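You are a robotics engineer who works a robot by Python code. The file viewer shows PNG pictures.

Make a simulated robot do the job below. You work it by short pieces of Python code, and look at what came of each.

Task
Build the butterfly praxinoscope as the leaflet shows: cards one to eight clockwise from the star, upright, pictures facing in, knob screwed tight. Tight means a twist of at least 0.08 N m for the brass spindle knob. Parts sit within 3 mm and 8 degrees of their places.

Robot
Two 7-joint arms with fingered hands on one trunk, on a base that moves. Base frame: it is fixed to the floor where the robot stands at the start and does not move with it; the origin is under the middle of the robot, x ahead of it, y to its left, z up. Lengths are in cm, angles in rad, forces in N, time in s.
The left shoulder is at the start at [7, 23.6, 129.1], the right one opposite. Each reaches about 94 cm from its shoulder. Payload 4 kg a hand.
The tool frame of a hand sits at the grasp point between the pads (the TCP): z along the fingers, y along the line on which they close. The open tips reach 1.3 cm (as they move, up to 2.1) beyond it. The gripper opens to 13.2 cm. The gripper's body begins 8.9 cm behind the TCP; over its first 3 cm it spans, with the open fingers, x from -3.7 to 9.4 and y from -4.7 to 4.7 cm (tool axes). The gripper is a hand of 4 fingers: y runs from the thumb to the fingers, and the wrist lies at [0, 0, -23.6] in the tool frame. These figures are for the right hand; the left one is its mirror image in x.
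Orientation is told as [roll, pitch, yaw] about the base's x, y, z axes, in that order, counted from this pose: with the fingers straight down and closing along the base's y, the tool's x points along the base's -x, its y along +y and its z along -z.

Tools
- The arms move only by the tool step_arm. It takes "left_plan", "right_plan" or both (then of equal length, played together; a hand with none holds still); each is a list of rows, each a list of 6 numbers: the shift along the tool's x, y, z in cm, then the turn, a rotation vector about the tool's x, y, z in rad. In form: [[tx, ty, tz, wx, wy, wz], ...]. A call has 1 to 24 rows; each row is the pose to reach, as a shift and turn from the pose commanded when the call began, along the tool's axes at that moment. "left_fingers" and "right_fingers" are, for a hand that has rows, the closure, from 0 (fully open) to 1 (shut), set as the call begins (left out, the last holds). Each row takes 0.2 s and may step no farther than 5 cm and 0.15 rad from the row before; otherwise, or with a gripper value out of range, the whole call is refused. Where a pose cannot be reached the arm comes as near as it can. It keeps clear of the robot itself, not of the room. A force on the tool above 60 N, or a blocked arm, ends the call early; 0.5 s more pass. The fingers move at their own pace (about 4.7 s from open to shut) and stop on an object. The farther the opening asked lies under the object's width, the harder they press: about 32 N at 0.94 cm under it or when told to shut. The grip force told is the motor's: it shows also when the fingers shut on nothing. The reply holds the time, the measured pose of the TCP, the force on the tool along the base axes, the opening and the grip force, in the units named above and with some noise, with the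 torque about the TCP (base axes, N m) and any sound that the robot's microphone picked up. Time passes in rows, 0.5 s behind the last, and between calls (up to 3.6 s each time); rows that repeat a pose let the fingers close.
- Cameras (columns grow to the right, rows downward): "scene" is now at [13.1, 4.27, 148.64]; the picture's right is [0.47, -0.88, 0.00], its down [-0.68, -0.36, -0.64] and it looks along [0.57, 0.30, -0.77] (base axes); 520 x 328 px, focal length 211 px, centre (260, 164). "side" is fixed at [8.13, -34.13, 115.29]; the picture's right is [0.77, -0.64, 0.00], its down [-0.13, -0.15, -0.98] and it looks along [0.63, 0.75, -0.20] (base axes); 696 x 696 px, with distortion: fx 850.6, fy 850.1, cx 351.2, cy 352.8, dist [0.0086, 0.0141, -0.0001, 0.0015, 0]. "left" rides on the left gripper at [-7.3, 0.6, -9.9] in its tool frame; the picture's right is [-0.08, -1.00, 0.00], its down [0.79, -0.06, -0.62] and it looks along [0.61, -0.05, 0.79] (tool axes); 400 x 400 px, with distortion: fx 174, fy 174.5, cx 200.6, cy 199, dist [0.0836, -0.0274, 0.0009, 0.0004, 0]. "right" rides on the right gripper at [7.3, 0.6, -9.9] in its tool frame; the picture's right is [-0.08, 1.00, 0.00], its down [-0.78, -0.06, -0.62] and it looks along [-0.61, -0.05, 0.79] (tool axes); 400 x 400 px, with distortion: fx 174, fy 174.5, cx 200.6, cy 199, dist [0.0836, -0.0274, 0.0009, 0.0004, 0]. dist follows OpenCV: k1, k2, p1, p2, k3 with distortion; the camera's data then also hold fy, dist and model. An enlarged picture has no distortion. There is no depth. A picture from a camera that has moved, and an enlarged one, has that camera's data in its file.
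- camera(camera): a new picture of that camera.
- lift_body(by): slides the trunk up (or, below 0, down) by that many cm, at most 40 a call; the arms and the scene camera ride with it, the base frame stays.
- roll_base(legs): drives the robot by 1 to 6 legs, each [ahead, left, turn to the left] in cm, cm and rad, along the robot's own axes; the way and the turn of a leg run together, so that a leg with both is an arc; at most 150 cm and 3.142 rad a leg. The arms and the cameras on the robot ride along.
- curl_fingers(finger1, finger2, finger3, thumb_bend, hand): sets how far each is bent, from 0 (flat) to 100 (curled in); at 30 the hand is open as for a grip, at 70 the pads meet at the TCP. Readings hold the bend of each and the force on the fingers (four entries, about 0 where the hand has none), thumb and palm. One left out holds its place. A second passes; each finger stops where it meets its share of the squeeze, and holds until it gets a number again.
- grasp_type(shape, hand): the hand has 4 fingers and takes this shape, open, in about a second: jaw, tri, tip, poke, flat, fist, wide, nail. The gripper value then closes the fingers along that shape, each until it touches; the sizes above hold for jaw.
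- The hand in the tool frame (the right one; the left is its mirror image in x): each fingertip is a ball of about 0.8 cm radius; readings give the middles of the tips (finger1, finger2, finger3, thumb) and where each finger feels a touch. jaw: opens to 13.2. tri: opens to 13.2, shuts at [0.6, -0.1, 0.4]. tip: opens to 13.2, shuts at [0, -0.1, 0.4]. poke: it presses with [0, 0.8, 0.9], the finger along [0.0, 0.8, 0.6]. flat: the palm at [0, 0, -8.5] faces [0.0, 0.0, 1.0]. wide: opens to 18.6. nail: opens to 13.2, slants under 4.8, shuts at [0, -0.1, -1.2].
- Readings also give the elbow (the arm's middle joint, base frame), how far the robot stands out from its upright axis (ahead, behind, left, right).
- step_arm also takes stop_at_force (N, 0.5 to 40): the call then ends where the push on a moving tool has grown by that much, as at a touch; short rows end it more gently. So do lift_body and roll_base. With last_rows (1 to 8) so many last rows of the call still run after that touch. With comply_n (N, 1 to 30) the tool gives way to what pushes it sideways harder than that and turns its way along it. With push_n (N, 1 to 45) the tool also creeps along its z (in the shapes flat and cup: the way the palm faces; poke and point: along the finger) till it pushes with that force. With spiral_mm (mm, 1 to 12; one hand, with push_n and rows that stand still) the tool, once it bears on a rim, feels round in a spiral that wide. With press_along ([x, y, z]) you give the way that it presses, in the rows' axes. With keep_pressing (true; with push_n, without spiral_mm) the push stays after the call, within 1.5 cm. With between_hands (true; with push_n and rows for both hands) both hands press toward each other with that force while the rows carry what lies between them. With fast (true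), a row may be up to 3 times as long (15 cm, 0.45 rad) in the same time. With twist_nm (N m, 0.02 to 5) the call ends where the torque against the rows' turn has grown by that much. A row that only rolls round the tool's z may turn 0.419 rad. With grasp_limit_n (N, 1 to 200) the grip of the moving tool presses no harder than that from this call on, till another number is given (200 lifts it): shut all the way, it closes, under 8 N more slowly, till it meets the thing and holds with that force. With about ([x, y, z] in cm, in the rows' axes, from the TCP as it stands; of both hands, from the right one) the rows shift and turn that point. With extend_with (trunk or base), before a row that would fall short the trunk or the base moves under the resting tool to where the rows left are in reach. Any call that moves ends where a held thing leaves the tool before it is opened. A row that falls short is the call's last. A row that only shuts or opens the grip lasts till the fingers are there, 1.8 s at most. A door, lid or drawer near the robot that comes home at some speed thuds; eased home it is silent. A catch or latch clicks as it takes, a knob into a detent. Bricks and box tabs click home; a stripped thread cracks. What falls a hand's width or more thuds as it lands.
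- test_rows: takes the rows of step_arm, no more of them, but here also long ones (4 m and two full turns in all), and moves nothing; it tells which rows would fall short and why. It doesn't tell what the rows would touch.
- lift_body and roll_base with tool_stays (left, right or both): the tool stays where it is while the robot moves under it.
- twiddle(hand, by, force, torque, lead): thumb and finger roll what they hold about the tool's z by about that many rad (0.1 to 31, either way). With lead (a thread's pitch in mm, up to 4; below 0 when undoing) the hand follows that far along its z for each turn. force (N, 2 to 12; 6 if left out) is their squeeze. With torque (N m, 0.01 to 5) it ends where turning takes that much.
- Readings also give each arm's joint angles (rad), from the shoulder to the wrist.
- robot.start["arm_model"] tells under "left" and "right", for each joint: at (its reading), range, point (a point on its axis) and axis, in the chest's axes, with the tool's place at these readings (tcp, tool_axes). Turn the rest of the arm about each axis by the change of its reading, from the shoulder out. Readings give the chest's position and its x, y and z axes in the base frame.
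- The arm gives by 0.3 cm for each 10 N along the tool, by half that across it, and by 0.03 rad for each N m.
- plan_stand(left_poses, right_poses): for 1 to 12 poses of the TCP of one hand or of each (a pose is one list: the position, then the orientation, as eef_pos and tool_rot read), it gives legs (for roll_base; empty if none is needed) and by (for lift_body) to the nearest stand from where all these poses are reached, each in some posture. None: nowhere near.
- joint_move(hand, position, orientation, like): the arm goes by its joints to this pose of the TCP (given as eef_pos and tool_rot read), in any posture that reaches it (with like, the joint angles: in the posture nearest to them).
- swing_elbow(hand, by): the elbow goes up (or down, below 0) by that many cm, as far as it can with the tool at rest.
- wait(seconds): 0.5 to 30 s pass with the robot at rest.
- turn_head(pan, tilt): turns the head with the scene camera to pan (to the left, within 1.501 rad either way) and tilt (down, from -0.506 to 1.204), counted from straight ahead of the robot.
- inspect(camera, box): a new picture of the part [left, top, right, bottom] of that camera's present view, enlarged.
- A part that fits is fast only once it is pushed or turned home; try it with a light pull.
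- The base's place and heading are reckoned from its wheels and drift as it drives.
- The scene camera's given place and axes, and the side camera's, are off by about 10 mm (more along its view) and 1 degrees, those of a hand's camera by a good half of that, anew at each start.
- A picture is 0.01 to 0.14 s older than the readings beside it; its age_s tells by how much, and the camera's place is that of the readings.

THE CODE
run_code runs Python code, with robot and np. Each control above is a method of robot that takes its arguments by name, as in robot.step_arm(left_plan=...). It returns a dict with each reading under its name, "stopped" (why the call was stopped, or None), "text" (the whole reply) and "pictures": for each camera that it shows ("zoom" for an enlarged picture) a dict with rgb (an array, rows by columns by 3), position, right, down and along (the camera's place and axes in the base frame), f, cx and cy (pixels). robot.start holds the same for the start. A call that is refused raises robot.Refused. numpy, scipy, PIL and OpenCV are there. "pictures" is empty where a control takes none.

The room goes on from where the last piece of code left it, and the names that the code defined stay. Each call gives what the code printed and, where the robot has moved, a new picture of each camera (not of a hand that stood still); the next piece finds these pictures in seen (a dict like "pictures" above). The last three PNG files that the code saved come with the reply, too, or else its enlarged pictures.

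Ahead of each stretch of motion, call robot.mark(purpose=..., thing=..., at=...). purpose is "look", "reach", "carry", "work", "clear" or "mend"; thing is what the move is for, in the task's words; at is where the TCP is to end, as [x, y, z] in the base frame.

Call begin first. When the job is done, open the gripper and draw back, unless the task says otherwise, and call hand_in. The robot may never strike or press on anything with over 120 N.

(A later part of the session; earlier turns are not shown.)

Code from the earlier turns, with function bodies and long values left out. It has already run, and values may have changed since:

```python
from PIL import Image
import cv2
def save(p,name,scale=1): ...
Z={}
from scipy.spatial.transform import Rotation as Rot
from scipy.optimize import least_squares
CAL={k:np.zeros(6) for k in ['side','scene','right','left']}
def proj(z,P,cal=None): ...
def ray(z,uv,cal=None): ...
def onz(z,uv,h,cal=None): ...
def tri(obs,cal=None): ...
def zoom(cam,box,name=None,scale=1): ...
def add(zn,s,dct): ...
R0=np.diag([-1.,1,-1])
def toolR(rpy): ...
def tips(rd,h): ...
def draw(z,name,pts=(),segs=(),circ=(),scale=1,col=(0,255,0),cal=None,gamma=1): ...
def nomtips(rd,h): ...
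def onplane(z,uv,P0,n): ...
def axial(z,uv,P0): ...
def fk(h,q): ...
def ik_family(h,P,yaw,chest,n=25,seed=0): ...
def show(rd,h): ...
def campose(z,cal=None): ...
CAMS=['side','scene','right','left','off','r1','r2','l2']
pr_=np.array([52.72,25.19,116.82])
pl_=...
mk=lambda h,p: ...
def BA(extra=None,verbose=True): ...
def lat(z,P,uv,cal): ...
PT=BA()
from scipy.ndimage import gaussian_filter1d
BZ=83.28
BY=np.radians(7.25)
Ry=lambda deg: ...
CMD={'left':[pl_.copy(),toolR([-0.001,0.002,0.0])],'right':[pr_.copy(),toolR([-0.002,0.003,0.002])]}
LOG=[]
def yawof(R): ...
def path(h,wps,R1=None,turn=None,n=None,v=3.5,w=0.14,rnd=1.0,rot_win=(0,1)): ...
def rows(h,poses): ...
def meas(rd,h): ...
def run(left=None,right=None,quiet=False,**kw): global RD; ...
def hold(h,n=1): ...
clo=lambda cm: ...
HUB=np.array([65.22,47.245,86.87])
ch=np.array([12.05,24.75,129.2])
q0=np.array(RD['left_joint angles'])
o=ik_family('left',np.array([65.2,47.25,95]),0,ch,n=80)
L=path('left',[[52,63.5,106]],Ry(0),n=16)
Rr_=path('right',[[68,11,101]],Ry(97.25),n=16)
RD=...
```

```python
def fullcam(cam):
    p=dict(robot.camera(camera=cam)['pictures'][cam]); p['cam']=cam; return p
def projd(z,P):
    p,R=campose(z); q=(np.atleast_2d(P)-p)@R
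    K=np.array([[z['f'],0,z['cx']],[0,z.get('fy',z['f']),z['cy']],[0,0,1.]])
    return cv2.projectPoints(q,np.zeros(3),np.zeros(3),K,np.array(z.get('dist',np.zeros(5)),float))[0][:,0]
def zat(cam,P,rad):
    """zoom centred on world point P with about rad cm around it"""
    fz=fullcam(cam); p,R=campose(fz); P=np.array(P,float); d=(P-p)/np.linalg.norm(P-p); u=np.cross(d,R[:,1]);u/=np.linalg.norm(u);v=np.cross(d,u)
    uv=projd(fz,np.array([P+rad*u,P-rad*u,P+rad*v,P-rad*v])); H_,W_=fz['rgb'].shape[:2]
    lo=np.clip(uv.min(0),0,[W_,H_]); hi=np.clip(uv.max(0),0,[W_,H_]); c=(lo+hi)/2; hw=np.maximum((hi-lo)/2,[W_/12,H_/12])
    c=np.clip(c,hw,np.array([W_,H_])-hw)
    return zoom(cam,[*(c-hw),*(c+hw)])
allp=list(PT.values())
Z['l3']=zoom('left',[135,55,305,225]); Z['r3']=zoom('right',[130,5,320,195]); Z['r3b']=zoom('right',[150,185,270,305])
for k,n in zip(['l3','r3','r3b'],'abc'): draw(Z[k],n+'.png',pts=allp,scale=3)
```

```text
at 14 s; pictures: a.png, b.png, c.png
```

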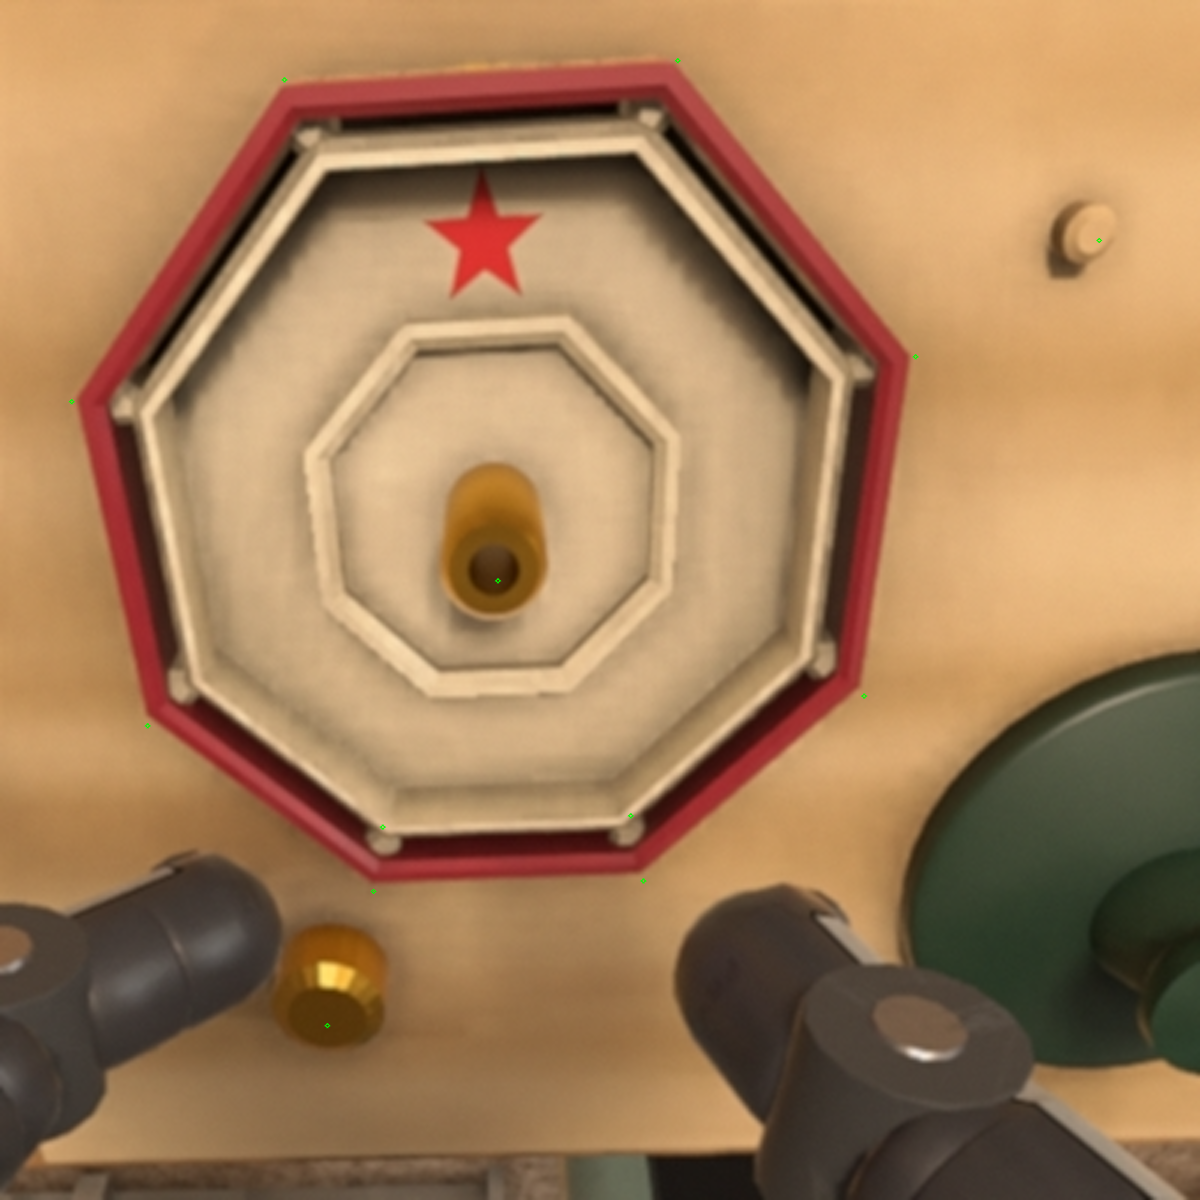

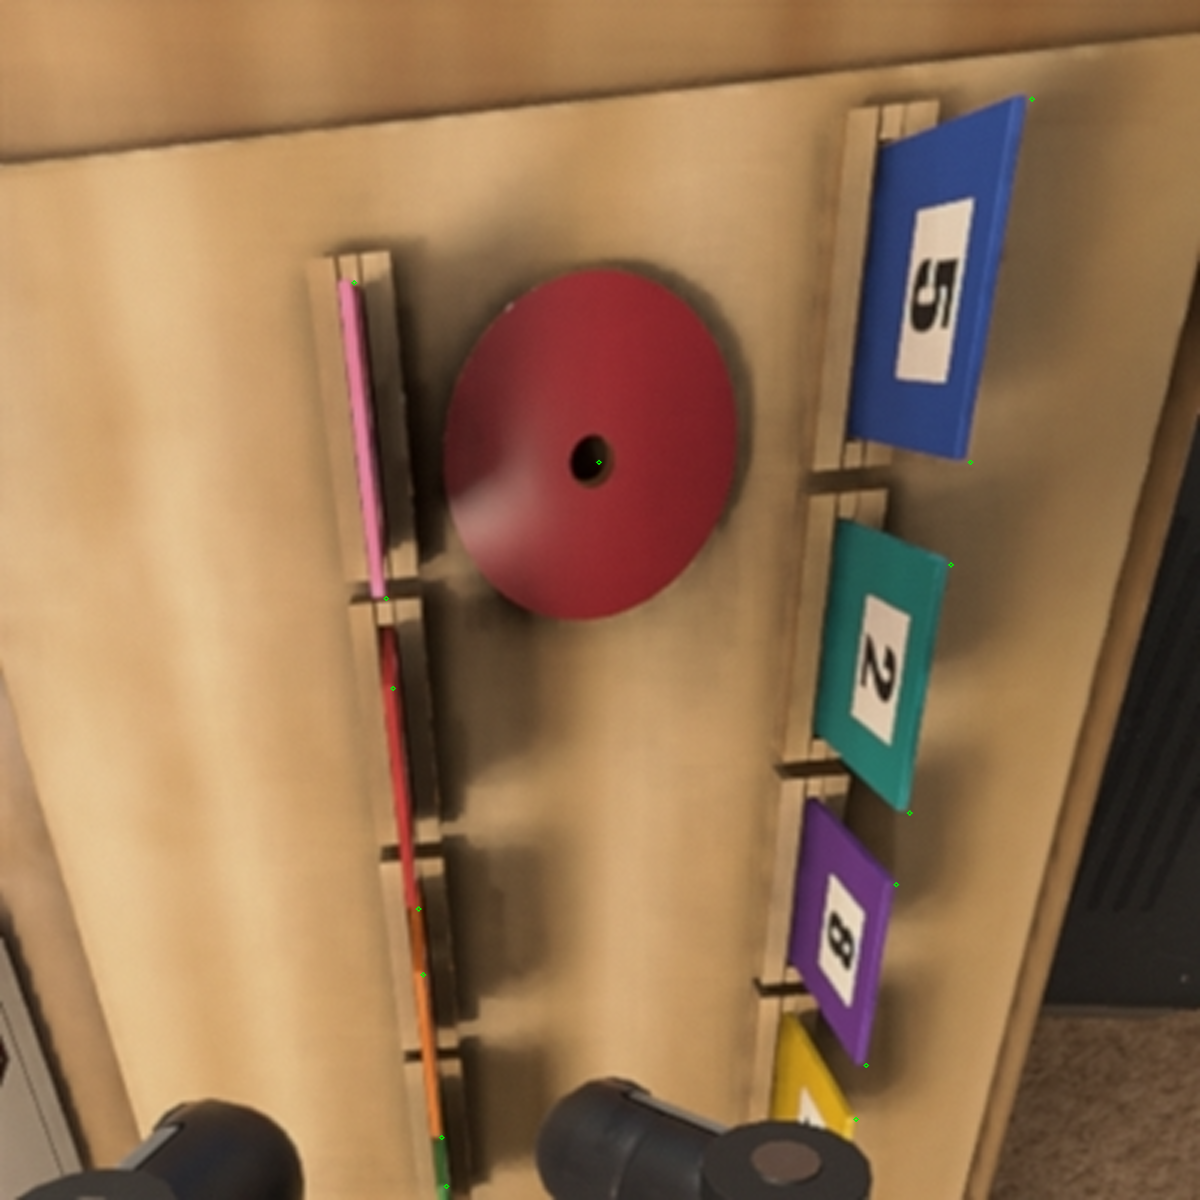

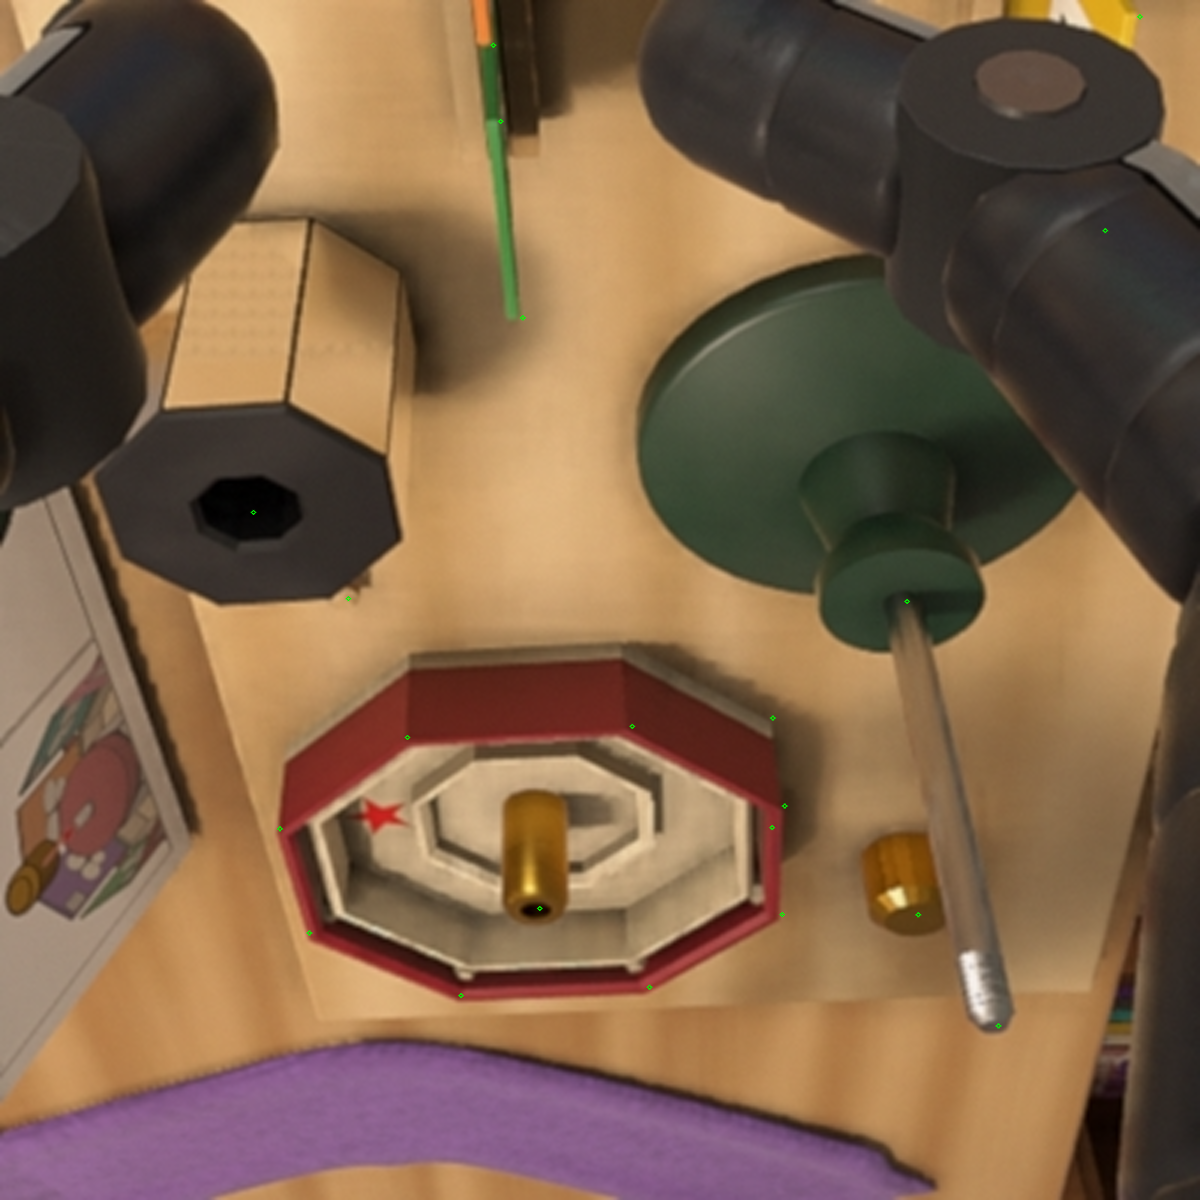

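```python
add('l3',3,{'dF':(284,86),'dE':(674,62),'dD':(911,356),'dC':(860,686),'dB':(643,871),'dA':(375,883),'dH':(147,716),'dG':(77,402),'hub':(494,571),'knob':(328,1016),'peg':(1096,231)})
add('r3',3,{'5R':(1027,96),'5L':(967,461),'2R':(948,561),'2L':(906,811),'8R':(894,882),'8L':(864,1064),'3R':(353,280),'3L':(384,597),'cap':(592,461)})
add('r3b',3,{'7L':(519,319),'mir':(247,512),'dD':(406,738),'dC':(627,727),'dE':(278,829),'dF':(308,935),'dG':(461,998),'dH':(647,990),'dA':(779,917),'hub':(536,908),'tip':(993,1026),'seat':(902,600)})
for k,g in [('r3','r3g'),('r3b','r3g'),('l3','l3g')]: Z[k]['grp']=g; CAL[g]=np.zeros(6)
CAMS+=['r3g','l3g']
PT=BA()
dc=np.array([PT['d'+n] for n in 'ABCDEFGH']); c_=dc.mean(0); print(c_,np.linalg.norm(dc-c_,axis=1),np.degrees(np.arctan2((dc-c_)[:,1],(dc-c_)[:,0]))%45-22.5)
tl,tr=tips(RD,'left'),tips(RD,'right'); cc=[(tl[1],.8),(tl[3],.95),(tr[1],.8),(tr[3],.95),(tr[0],.8),(tr[2],.8)]
za=zat('left',CMD['left'][0],4.5); zb=zat('right',CMD['right'][0],4.5)
Image.fromarray(np.hstack([draw(z,None,circ=cc,gamma=.7,scale=2) for z in (za,zb)])).save('a.png')
zc=zat('side',CMD['left'][0],4.5); zd=zat('side',CMD['right'][0],4.5)
Image.fromarray(np.hstack([draw(z,None,circ=cc,gamma=.7) for z in (zc,zd)])).save('b.png')
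ze=zat('scene',CMD['left'][0]-[0,0,4],4.5); zf=zat('scene',CMD['right'][0],4.5)
Image.fromarray(np.vstack([draw(z,None,circ=cc,pts=list(PT.values()),gamma=.7,scale=2) for z in (ze,zf)])).save('c.png'); print(ze['position'],ze['along'])
```

```text
cost 65.10583516131351 492
side [-0.395  0.425  0.07 ] [-0.004 -0.158  0.116] [0.098 0.069 0.128]
scene [ 0.168 -0.474  0.051] [ 0.379  0.134 -0.531] [0.087 0.073 0.079]
right [ 0.442 -0.248 -0.118] [-0.069 -0.388  0.141] [0.084 0.089 0.081]
left [ 0.028 -0.185 -0.048] [-0.32  -0.55  -0.215] [0.14  0.153 0.107]
off [-0.194 -0.65   0.013] [0.006 0.004 0.054] [0.054 0.042 0.019]
r1 [-0.043  0.043 -0.043] [-0.045 -0.061  0.055] [0.082 0.081 0.08 ]
r2 [ 0.029 -0.08   0.022] [ 0.029  0.007 -0.043] [0.078 0.08  0.069]
l2 [-0.023 -0.051 -0.006] [ 0.035 -0.003 -0.046] [0.085 0.09  0.088]
r3g [0.036 0.019 0.018] [ 0.01   0.025 -0.   ] [0.085 0.079 0.068]
l3g [0.024 0.04  0.005] [-0.059 -0.033  0.03 ] [0.083 0.087 0.087]
cap [64.926  5.168 84.701] [0.02 0.02 0.02 0.04 0.03]
dA [58.404 49.114 85.872] [0.01 0.03 0.03 0.06 0.03 0.01 0.02]
dAb [58.385 49.085 83.295] [0.03 0.03 0.01]
dB [59.08  43.766 85.872] [0.02 0.01 0.01 0.01 0.01 0.03]
dBb [59.079 43.768 83.291] [0.02 0.04 0.02]
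dC [63.293 40.466 85.867] [0.03 0.06 0.03 0.01 0.04]
dD [68.711 41.154 85.872] [0.01 0.01 0.04 0.02 0.02 0.02]
dE [72.004 45.411 85.869] [0.01 0.05 0.04 0.01 0.02 0.02]
dF [71.371 50.698 85.871] [0.04 0.01 0.03 0.03 0.  ]
dG [67.071 54.052 85.876] [0.02 0.03 0.02 0.01 0.03]
dH [61.694 53.364 85.868] [0.03 0.03 0.07 0.03 0.02 0.05 0.04]
hub [65.217 47.276 86.829] [0.02 0.04 0.   0.02 0.02]
knob [54.354 50.068 85.271] [0.01 0.02 0.02 0.01 0.02]
lTL [ 89.821  53.37  108.498] [0.02 0.02]
leafknob [81.315 18.655 86.536] [0.03 0.02 0.01 0.06]
mir [71.624 29.46  88.76 ] [0.03 0.02 0.03 0.01 0.02]
peg [70.309 38.191 84.022] [0.07 0.04 0.06 0.07 0.03 0.05]
seat [58.478 32.248 88.249] [0.01 0.02 0.01 0.01 0.02]
tip [58.474 32.253 96.86 ] [0.03 0.   0.01 0.01 0.03 0.02]
[('s_rf', [-0.08, -0.07]), ('s_rf', [-0.05, -0.06]), ('s_rf', [-0.03, -0.06]), ('s_rt', [0.06, 0.01]), ('s_lf', [-0.03, 0.1]), ('s_lf', [-0.05, 0.11]), ('s_lf', [-0.04, 0.1]), ('s_lf', [0.03, 0.12]), ('h_l', [0.07, 0.02]), ('h_l', [0.04, 0.0]), ('h_l', [0.04, 0.04]), ('h_l', [-0.07, 0.05]), ('h_rf', [-0.05, -0.03]), ('h_rt', [0.0, 0.07]), ('s2_r', [-0.04, -0.14]), ('s2_r', [-0.04, -0.14]), ('s2_r', [-0.04, -0.14]), ('s2_r', [0.05, -0.01]), ('s2_l', [0.05, 0.0]), ('s2_l', [0.07, -0.0]), ('s2_l', [0.05, -0.01]), ('s2_l', [0.05, 0.09]), ('h2_stand', [-0.08, -0.09])]
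[65.204 47.253 85.871] [7.05  7.047 7.051 7.035 7.046 7.064 7.051 7.047] [7.193 7.162 6.781 7.402 7.344 6.684 7.138 7.371]
[ 24.94  28.55 148.54] [ 0.567  0.3   -0.767]
at 14 s; pictures: a.png, b.png, c.png
```

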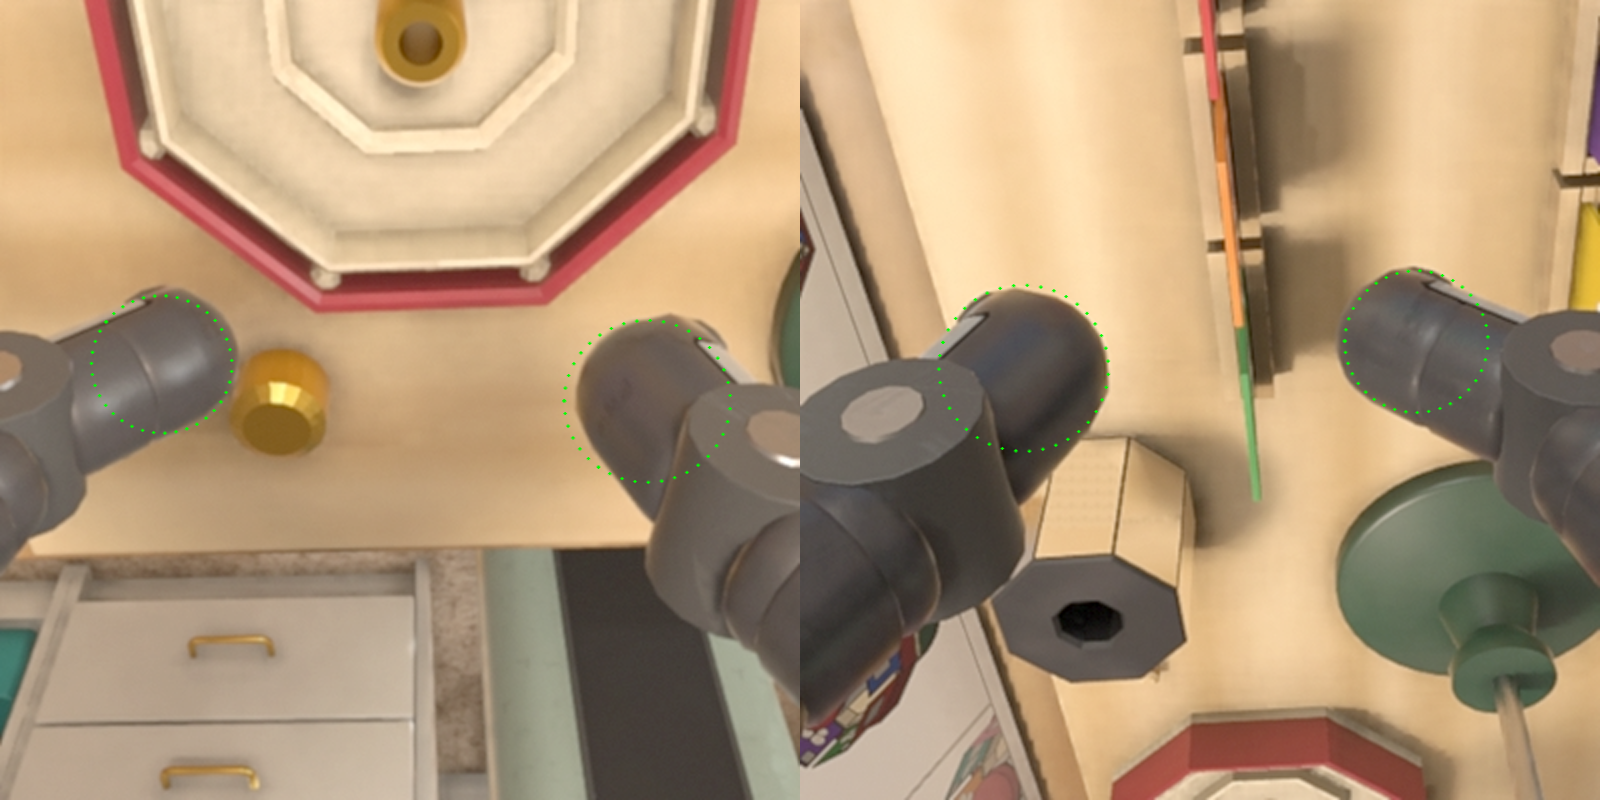

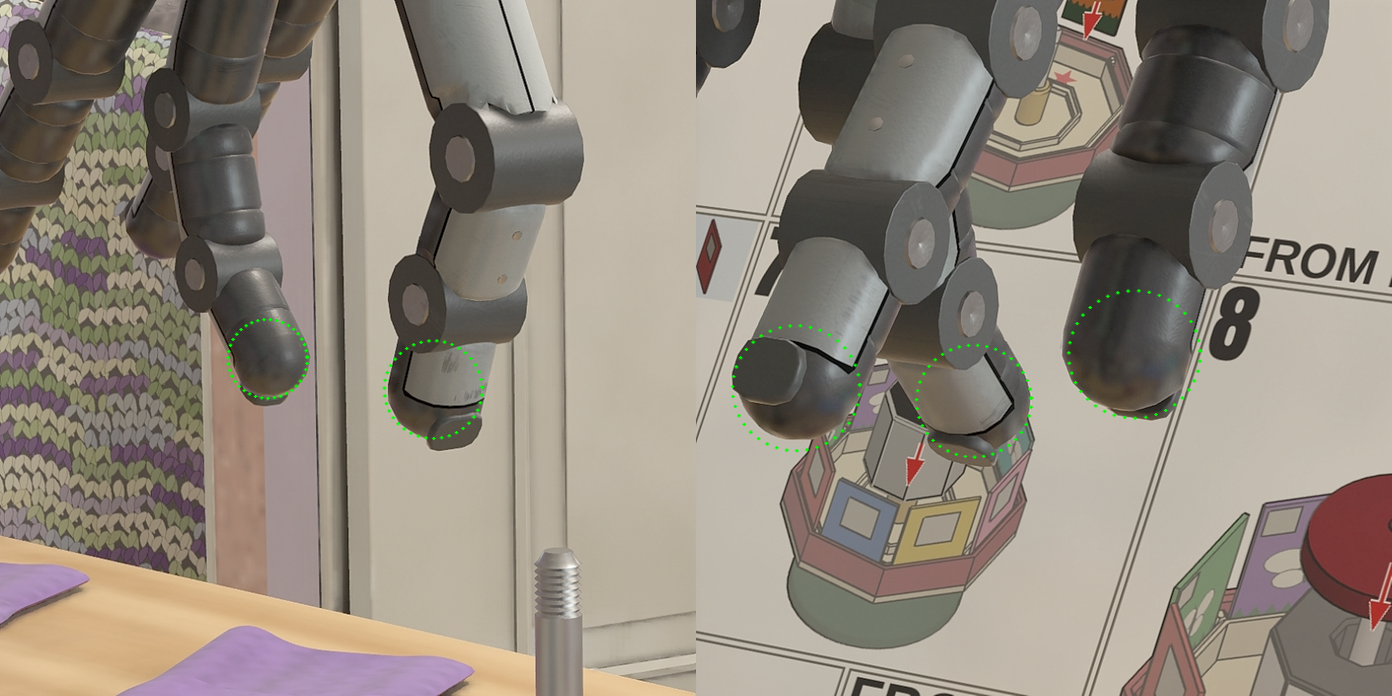

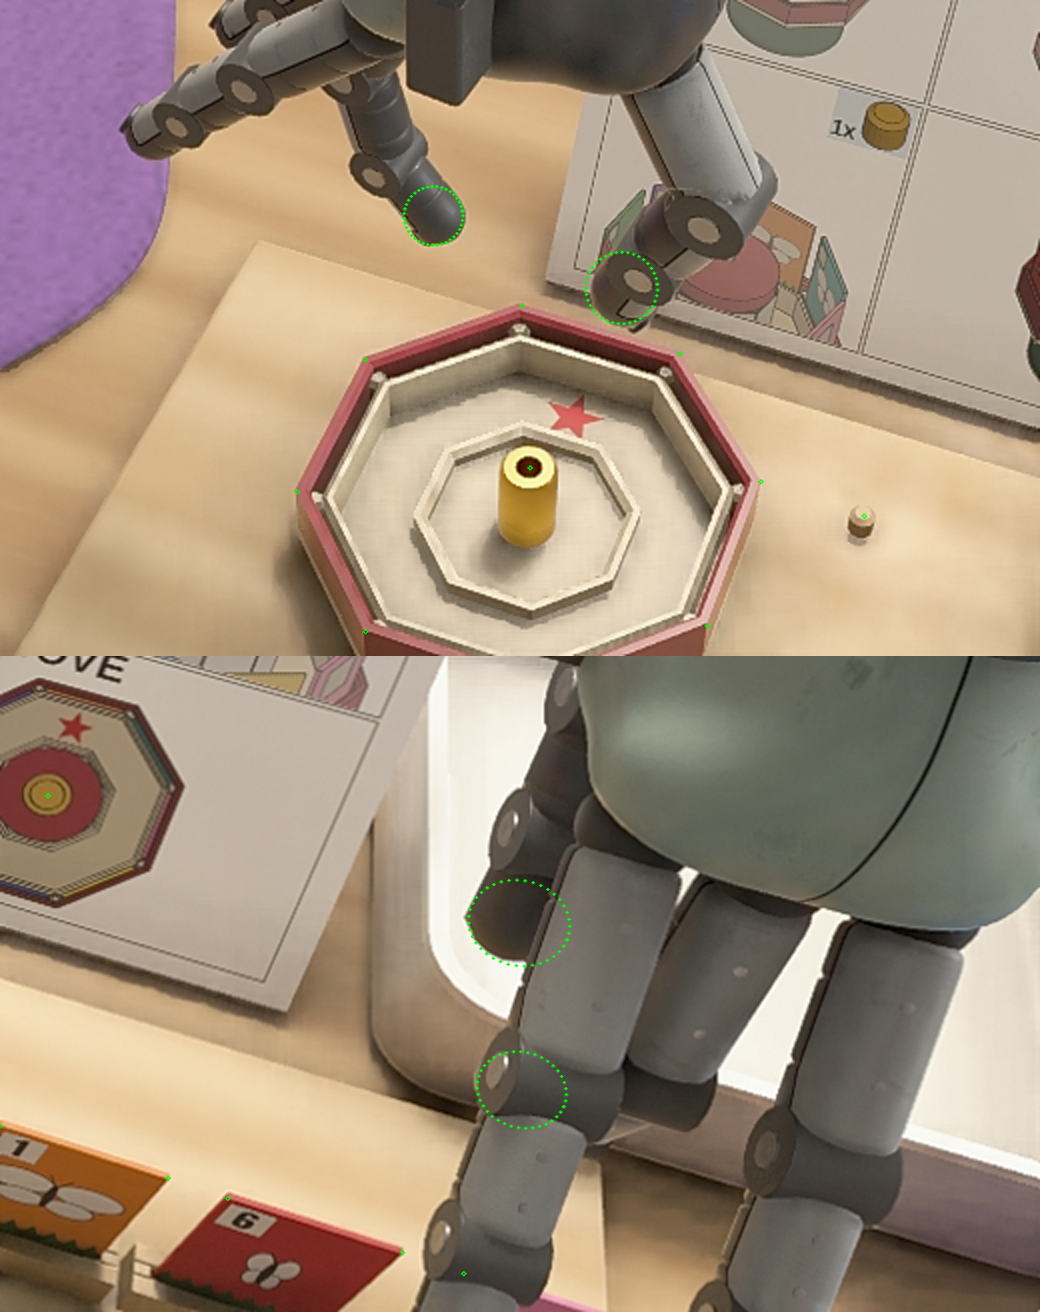

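```python
CMD['right'][0]=np.array([67.8,10.68,101.08])
HUB=np.array([65.21,47.26,86.85]); SP=np.array([58.476,32.25,96.86]); SEAT=88.26
robot.mark(purpose='reach',thing='praxinoscope drum',at=[65.2,47.3,86.4])
L=path('left',[[HUB[0],HUB[1],90],[HUB[0],HUB[1],86.45]],Ry(0),n=8)
run(left=L,left_fingers=clo(3.2))
za=zat('left',CMD['left'][0]-[0,0,1],4.5); tl=tips(RD,'left'); cc=[(tl[1],.8),(tl[3],.95)]
draw(za,'a.png',pts=list(PT.values()),circ=cc,scale=2.5); zc=zat('side',HUB,5); draw(zc,'b.png',circ=cc,pts=[HUB]); ze=zat('scene',HUB,4); draw(ze,'c.png',circ=cc,pts=[HUB],scale=2); print(tl)
```

```text
t 16.3 stopped None left pos [65.31, 47.26, 86.51] rot [0.0, 0.004, -0.003] F [0.4, -0.5, 0.0] T [0.01, 0.02, 0.0] open 3.12 grip 0.1 
  ff [0.1, 0.1, 0.0, 0.1, 0.1, 0.0] q [1.66, 0.637, -2.07, 1.658, -1.121, 0.033, -2.135] chest [12.19, 24.45, 129.15]
  >> left joints allow a turn about the tool's z of [1.047, -5.236]
   left meas-cmd [ 0.1  -0.    0.06] [ 0.     0.229 -0.172]
[[67.616 57.573 87.821]
 [65.335 49.61  86.01 ]
 [63.036 57.597 87.799]
 [65.291 44.78  86.13 ]]
at 16 s; pictures: scene, left, side, a.png, b.png, c.png
```

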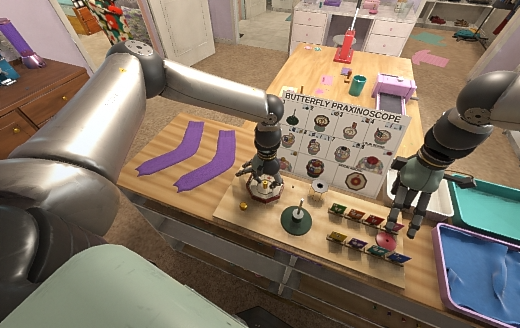

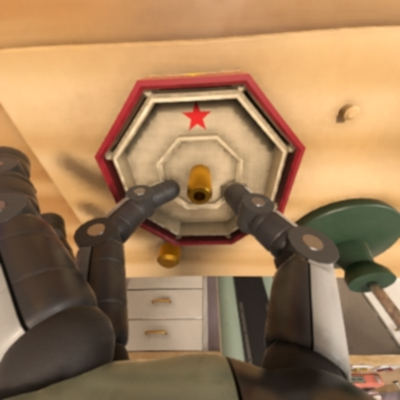

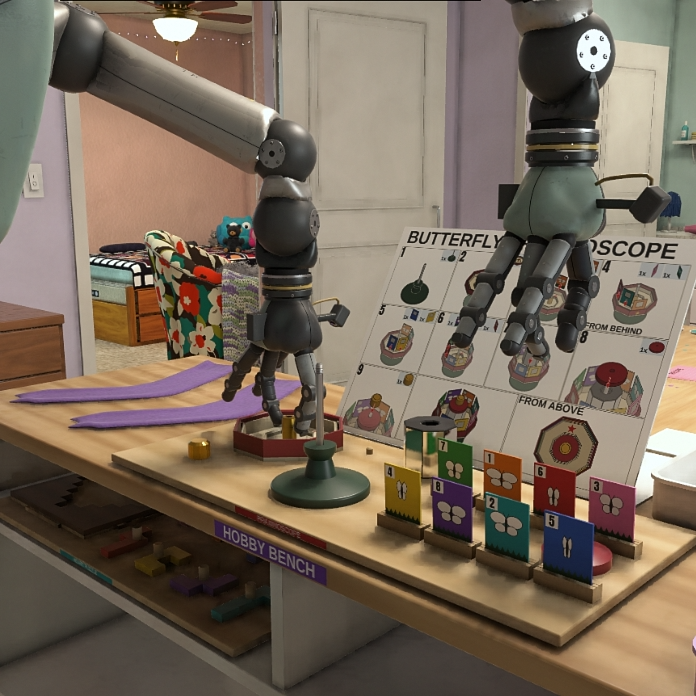

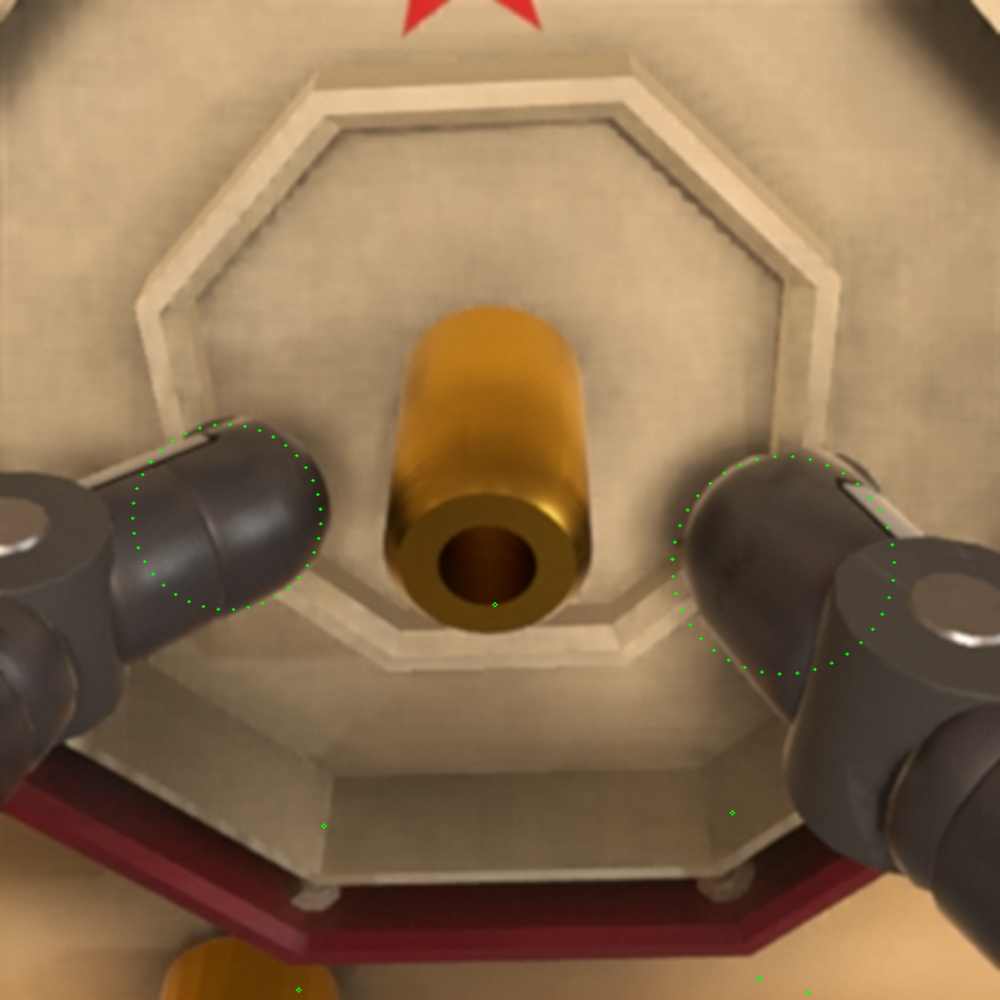

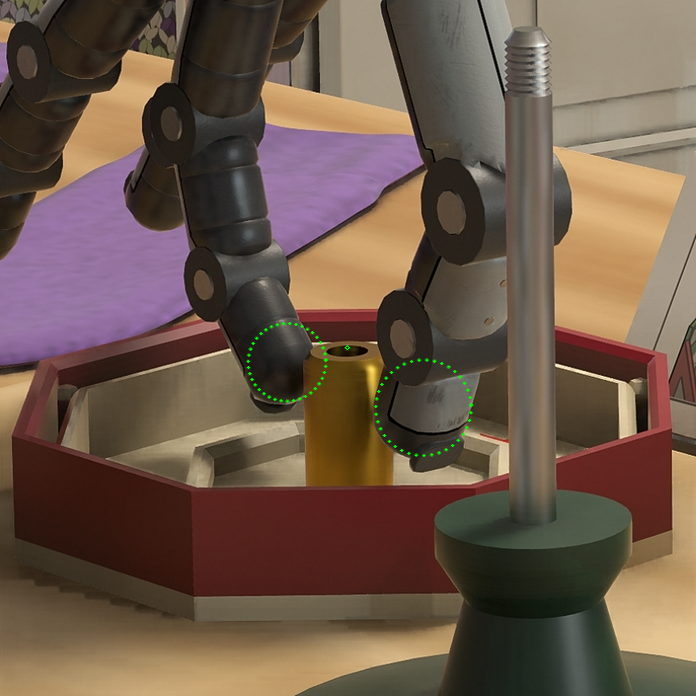

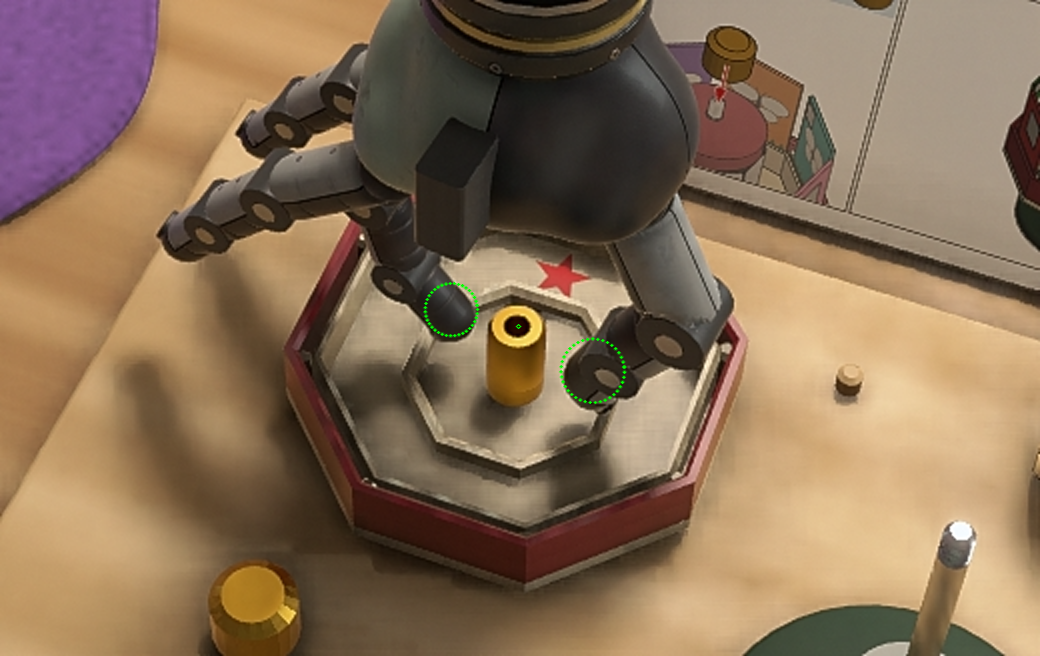

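```python
p=CMD['left'][0]+[-0.07,0.12,0]
run(left=[(p,Ry(0))]*6,left_fingers=1.0,grasp_limit_n=14)
print(RD['left_fingertips'])
def samp(img,uv):
    uv=np.asarray(uv,np.float32)-0.5
    return cv2.remap(img,uv[...,0],uv[...,1],cv2.INTER_LINEAR,borderMode=cv2.BORDER_REPLICATE)
def hsv(z):
    if 'hsv' not in z:
        z['fl']=cv2.GaussianBlur(z['rgb'].astype(np.float32)/255,(0,0),0.7); z['hsv']=cv2.cvtColor(z['fl'],cv2.COLOR_RGB2HSV)
    return z['hsv']
def cmask(z,hue,dh,smin,vmin=0.08):
    H_=hsv(z); return ((np.abs((H_[...,0]-hue+180)%360-180)<dh)&(H_[...,1]>smin)&(H_[...,2]>vmin)).astype(np.float32)
def find_edges(z,mask,uv,nr,r,run_=2):
    """from mask-inside to outside along nr; returns offsets (nan if none)"""
    hsv(z); t=np.arange(-r-6,r+6.01,0.5); G=uv[:,None,:]+t[None,:,None]*nr[:,None,:]
    m=samp(mask,G)>0.5; c=samp(z['fl'],G); out=np.full(len(uv),np.nan); H_,W_=mask.shape; k=int(2*run_)
    for i in range(len(uv)):
        if not(3<uv[i,0]<W_-3 and 3<uv[i,1]<H_-3): continue
        js=[j for j in np.nonzero(m[i,:-1]&~m[i,1:])[0] if 10<=j<len(t)-11 and m[i,j-k+1:j+1].all() and not m[i,j+1:j+1+k].any()]
        if not js: continue
        j=min(js,key=lambda j:abs(t[j])); g=np.linalg.norm(np.diff(c[i,j-5:j+7],axis=0),axis=1)**2; tt=(t[j-5:j+6]+0.25)
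        if g.sum()>0: out[i]=(g*tt).sum()/g.sum()
    return out
def edgefit(model,x0,sig,views,rs=(14,6,3,2),step=6,verbose=True):
    """model(x,z)-> (cam pos, cam R, list of (A,B,inside point,maskkey))"""
    x=np.array(x0,float); x0=x.copy(); sig=np.array(sig,float)
    def pj(z,p,R,P):
        q=(P-p)@R; return np.stack([z['f']*q[...,0]/q[...,2]+z['cx'],z['f']*q[...,1]/q[...,2]+z['cy']],-1)
    for r in rs:
        M=[]
        for z in views:
            p,R,E,vis=model(x,z,True); rec=[]
            for i,mk in vis:
                A,B,C=E[i]
                if min((A-p)@R[:,2],(B-p)@R[:,2])<1: continue
                a,b,c=pj(z,p,R,np.array([A,B,C])); Ln=np.linalg.norm(b-a)
                if Ln<4: continue
                n_=np.array([b[1]-a[1],a[0]-b[0]])/Ln
                if (c-a)@n_>0: n_=-n_
                ns=int(np.clip(Ln/step,2,40)); s=(np.arange(ns)+.5)/ns*0.9+0.05; uv=pj(z,p,R,A+s[:,None]*(B-A))
                o=find_edges(z,getmask(z,mk),uv,np.tile(n_,(ns,1)),r*z.get('rs',1))
                for s_,u_,o_ in zip(s,uv,o):
                    if np.isfinite(o_): rec.append((i,s_,*(u_+o_*n_),*n_))
            M.append(np.array(rec).reshape(-1,6))
        def parts(x):
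            out=[]
            for z,m in zip(views,M):
                p,R,E,_=model(x,z,False); ii=m[:,0].astype(int)
                out.append(((pj(z,p,R,E[ii,0]+m[:,1:2]*(E[ii,1]-E[ii,0]))-m[:,2:4])*m[:,4:6]).sum(1))
            return out
        s=least_squares(lambda x:np.r_[np.concatenate([q*z.get('w',1) for q,z in zip(parts(x),views)]),(x-x0)/sig],x,loss=lambda zz:_loss(zz,len(x),max(1,r/4)),x_scale=sig); x=s.x
    for z,m in zip(views,M): z['hits']=m[:,2:4]
    sd=np.sqrt(np.diag(np.linalg.inv(s.jac.T@s.jac)))
    if verbose: print('   fit',[(z['cam'],len(q),round(float(np.median(np.abs(q))),2) if len(q) else None) for z,q in zip(views,parts(x))])
    return x,sd
def _loss(zz,npri,c):
    t=1+zz/c**2; rho=np.array([2*c*c*(np.sqrt(t)-1),t**-.5,-0.5*t**-1.5/c**2]); rho[0,-npri:]=zz[-npri:]; rho[1,-npri:]=1; rho[2,-npri:]=0; return rho
MASKS={'drum':(356,14,0.38)}
def getmask(z,k):
    z.setdefault('masks',{})
    if k not in z['masks']: z['masks'][k]=MASKS[k](z) if callable(MASKS[k]) else cmask(z,*MASKS[k])
    return z['masks'][k]
def octa(ap,h): 
    a=np.radians(-22.5+45*np.arange(9)); r=ap/np.cos(np.pi/8); return np.stack([r*np.cos(a),r*np.sin(a),np.full(9,h)],1)
DH=2.59; DA=6.515; DF=0.48
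def drum_edges(o,Rm,p,want):
    T=octa(DA,DH); Bm=octa(DA,DF); I=octa(6.26,DH); E=[]
    for k in range(8):
        E+=[(T[k],T[k+1],(I[k]+I[k+1])/2),(Bm[k],Bm[k+1],(T[k]+T[k+1])/2),(T[k],Bm[k],np.array([0,0,1.5]))]
    E=np.array(E)@Rm.T+o; vis=[]
    if want:
        q=Rm.T@(p-o); fr=[q[0]*np.cos(k*np.pi/4)+q[1]*np.sin(k*np.pi/4)>DA for k in range(8)]
        for k in range(8):
            vis.append((3*k+(1 if fr[k] else 0),'drum'))
            if fr[k]!=fr[k-1]: vis.append((3*k+2,'drum'))
    return E,vis
def Rxyz(x): return cv2.Rodrigues(np.array([x[0],x[1],0.]))[0]@cv2.Rodrigues(np.array([0,0,x[2]*1.]))[0]
def objmodel(edges):
    def model(x,z,want):
        p,R=campose(z); return (p,R,*edges(x[:3],Rxyz(x[3:6]),p,want))
    return model
def drawfit(model,x,z,name=None,scale=2,gamma=0.8):
    p,R,E,vis=model(x,z,True); z2=dict(z); z2['pose']=(p,R)
    im=draw(z2,None,segs=[(E[i][0],E[i][1]) for i,_ in vis],scale=scale,gamma=gamma)
    for u in z.get('hits',[]): cv2.circle(im,(int(u[0]*scale),int(u[1]*scale)),1,(0,255,255),-1)
    if name: Image.fromarray(im).save(name)
    return im
mdrum=objmodel(drum_edges)
x,sd=edgefit(mdrum,[65.21,47.26,BZ,0,0,BY],[1,1,1,.1,.1,.1],[Z['s_drum'],Z['h2_drum']]); print(x[:3],np.degrees(x[3:]),sd)
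zs=zat('side',HUB-[0,0,2],8); zh=zat('scene',HUB-[0,0,1],7.5)
x,sd=edgefit(mdrum,[65.21,47.26,BZ,0,0,BY],[1,1,1,.1,.1,.1],[zs,zh]); print(x[:3],np.degrees(x[3:]),sd)
drawfit(mdrum,x,zs,'a.png',1.5); drawfit(mdrum,x,zh,'b.png')
zl=zoom('left',[85,55,315,285]); x2,sd=edgefit(mdrum,x,[1,1,1,.1,.1,.1],[zl]); print(x2[:3],np.degrees(x2[3:]),sd); drawfit(mdrum,x2,zl,'c.png')
```

```text
t 18.0 stopped None left pos [65.11, 47.37, 86.53] rot [0.0, 0.004, -0.003] F [0.3, -0.1, -0.3] T [0.02, -0.01, -0.02] open 1.42 grip 14.0 
  ff [0.0, 12.1, 0.0, 0.0, 11.6, 0.1] q [1.66, 0.642, -2.072, 1.658, -1.119, 0.033, -2.138] chest [12.2, 24.45, 129.15]
  >> left_mean force [-0.19, -0.12, 0.27]
  >> left_touch [None, [-0.03, 0.89, 0.41], None, [-0.22, -0.8, 0.31]]
  >> right_mean force [0.03, 0.09, 0.21]
  >> left joints allow a turn about the tool's z of [1.047, -5.236]
   left meas-cmd [-0.03 -0.01  0.08] [ 0.     0.229 -0.172]
[[-2.34, 9.34, -0.52], [-0.06, 1.37, 0.52], [2.38, 9.36, -0.42], [0.09, -1.51, 0.29]]
   fit [('side', 159, 0.25), ('scene', 55, 0.62)]
[65.199 47.25  83.293] [-0.049  0.086  7.321] [0.012 0.015 0.006 0.001 0.001 0.002]
   fit [('side', 124, 0.3), ('scene', 24, 0.29)]
[65.301 47.34  83.299] [-0.262  0.148 10.068] [0.016 0.02  0.008 0.001 0.001 0.003]
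   fit [('left', 121, 0.08)]
[65.427 47.305 83.02 ] [-0.425  0.189  9.645] [0.006 0.005 0.01  0.003 0.003 0.002]
at 18 s; pictures: scene, left, side, a.png, b.png, c.png
```

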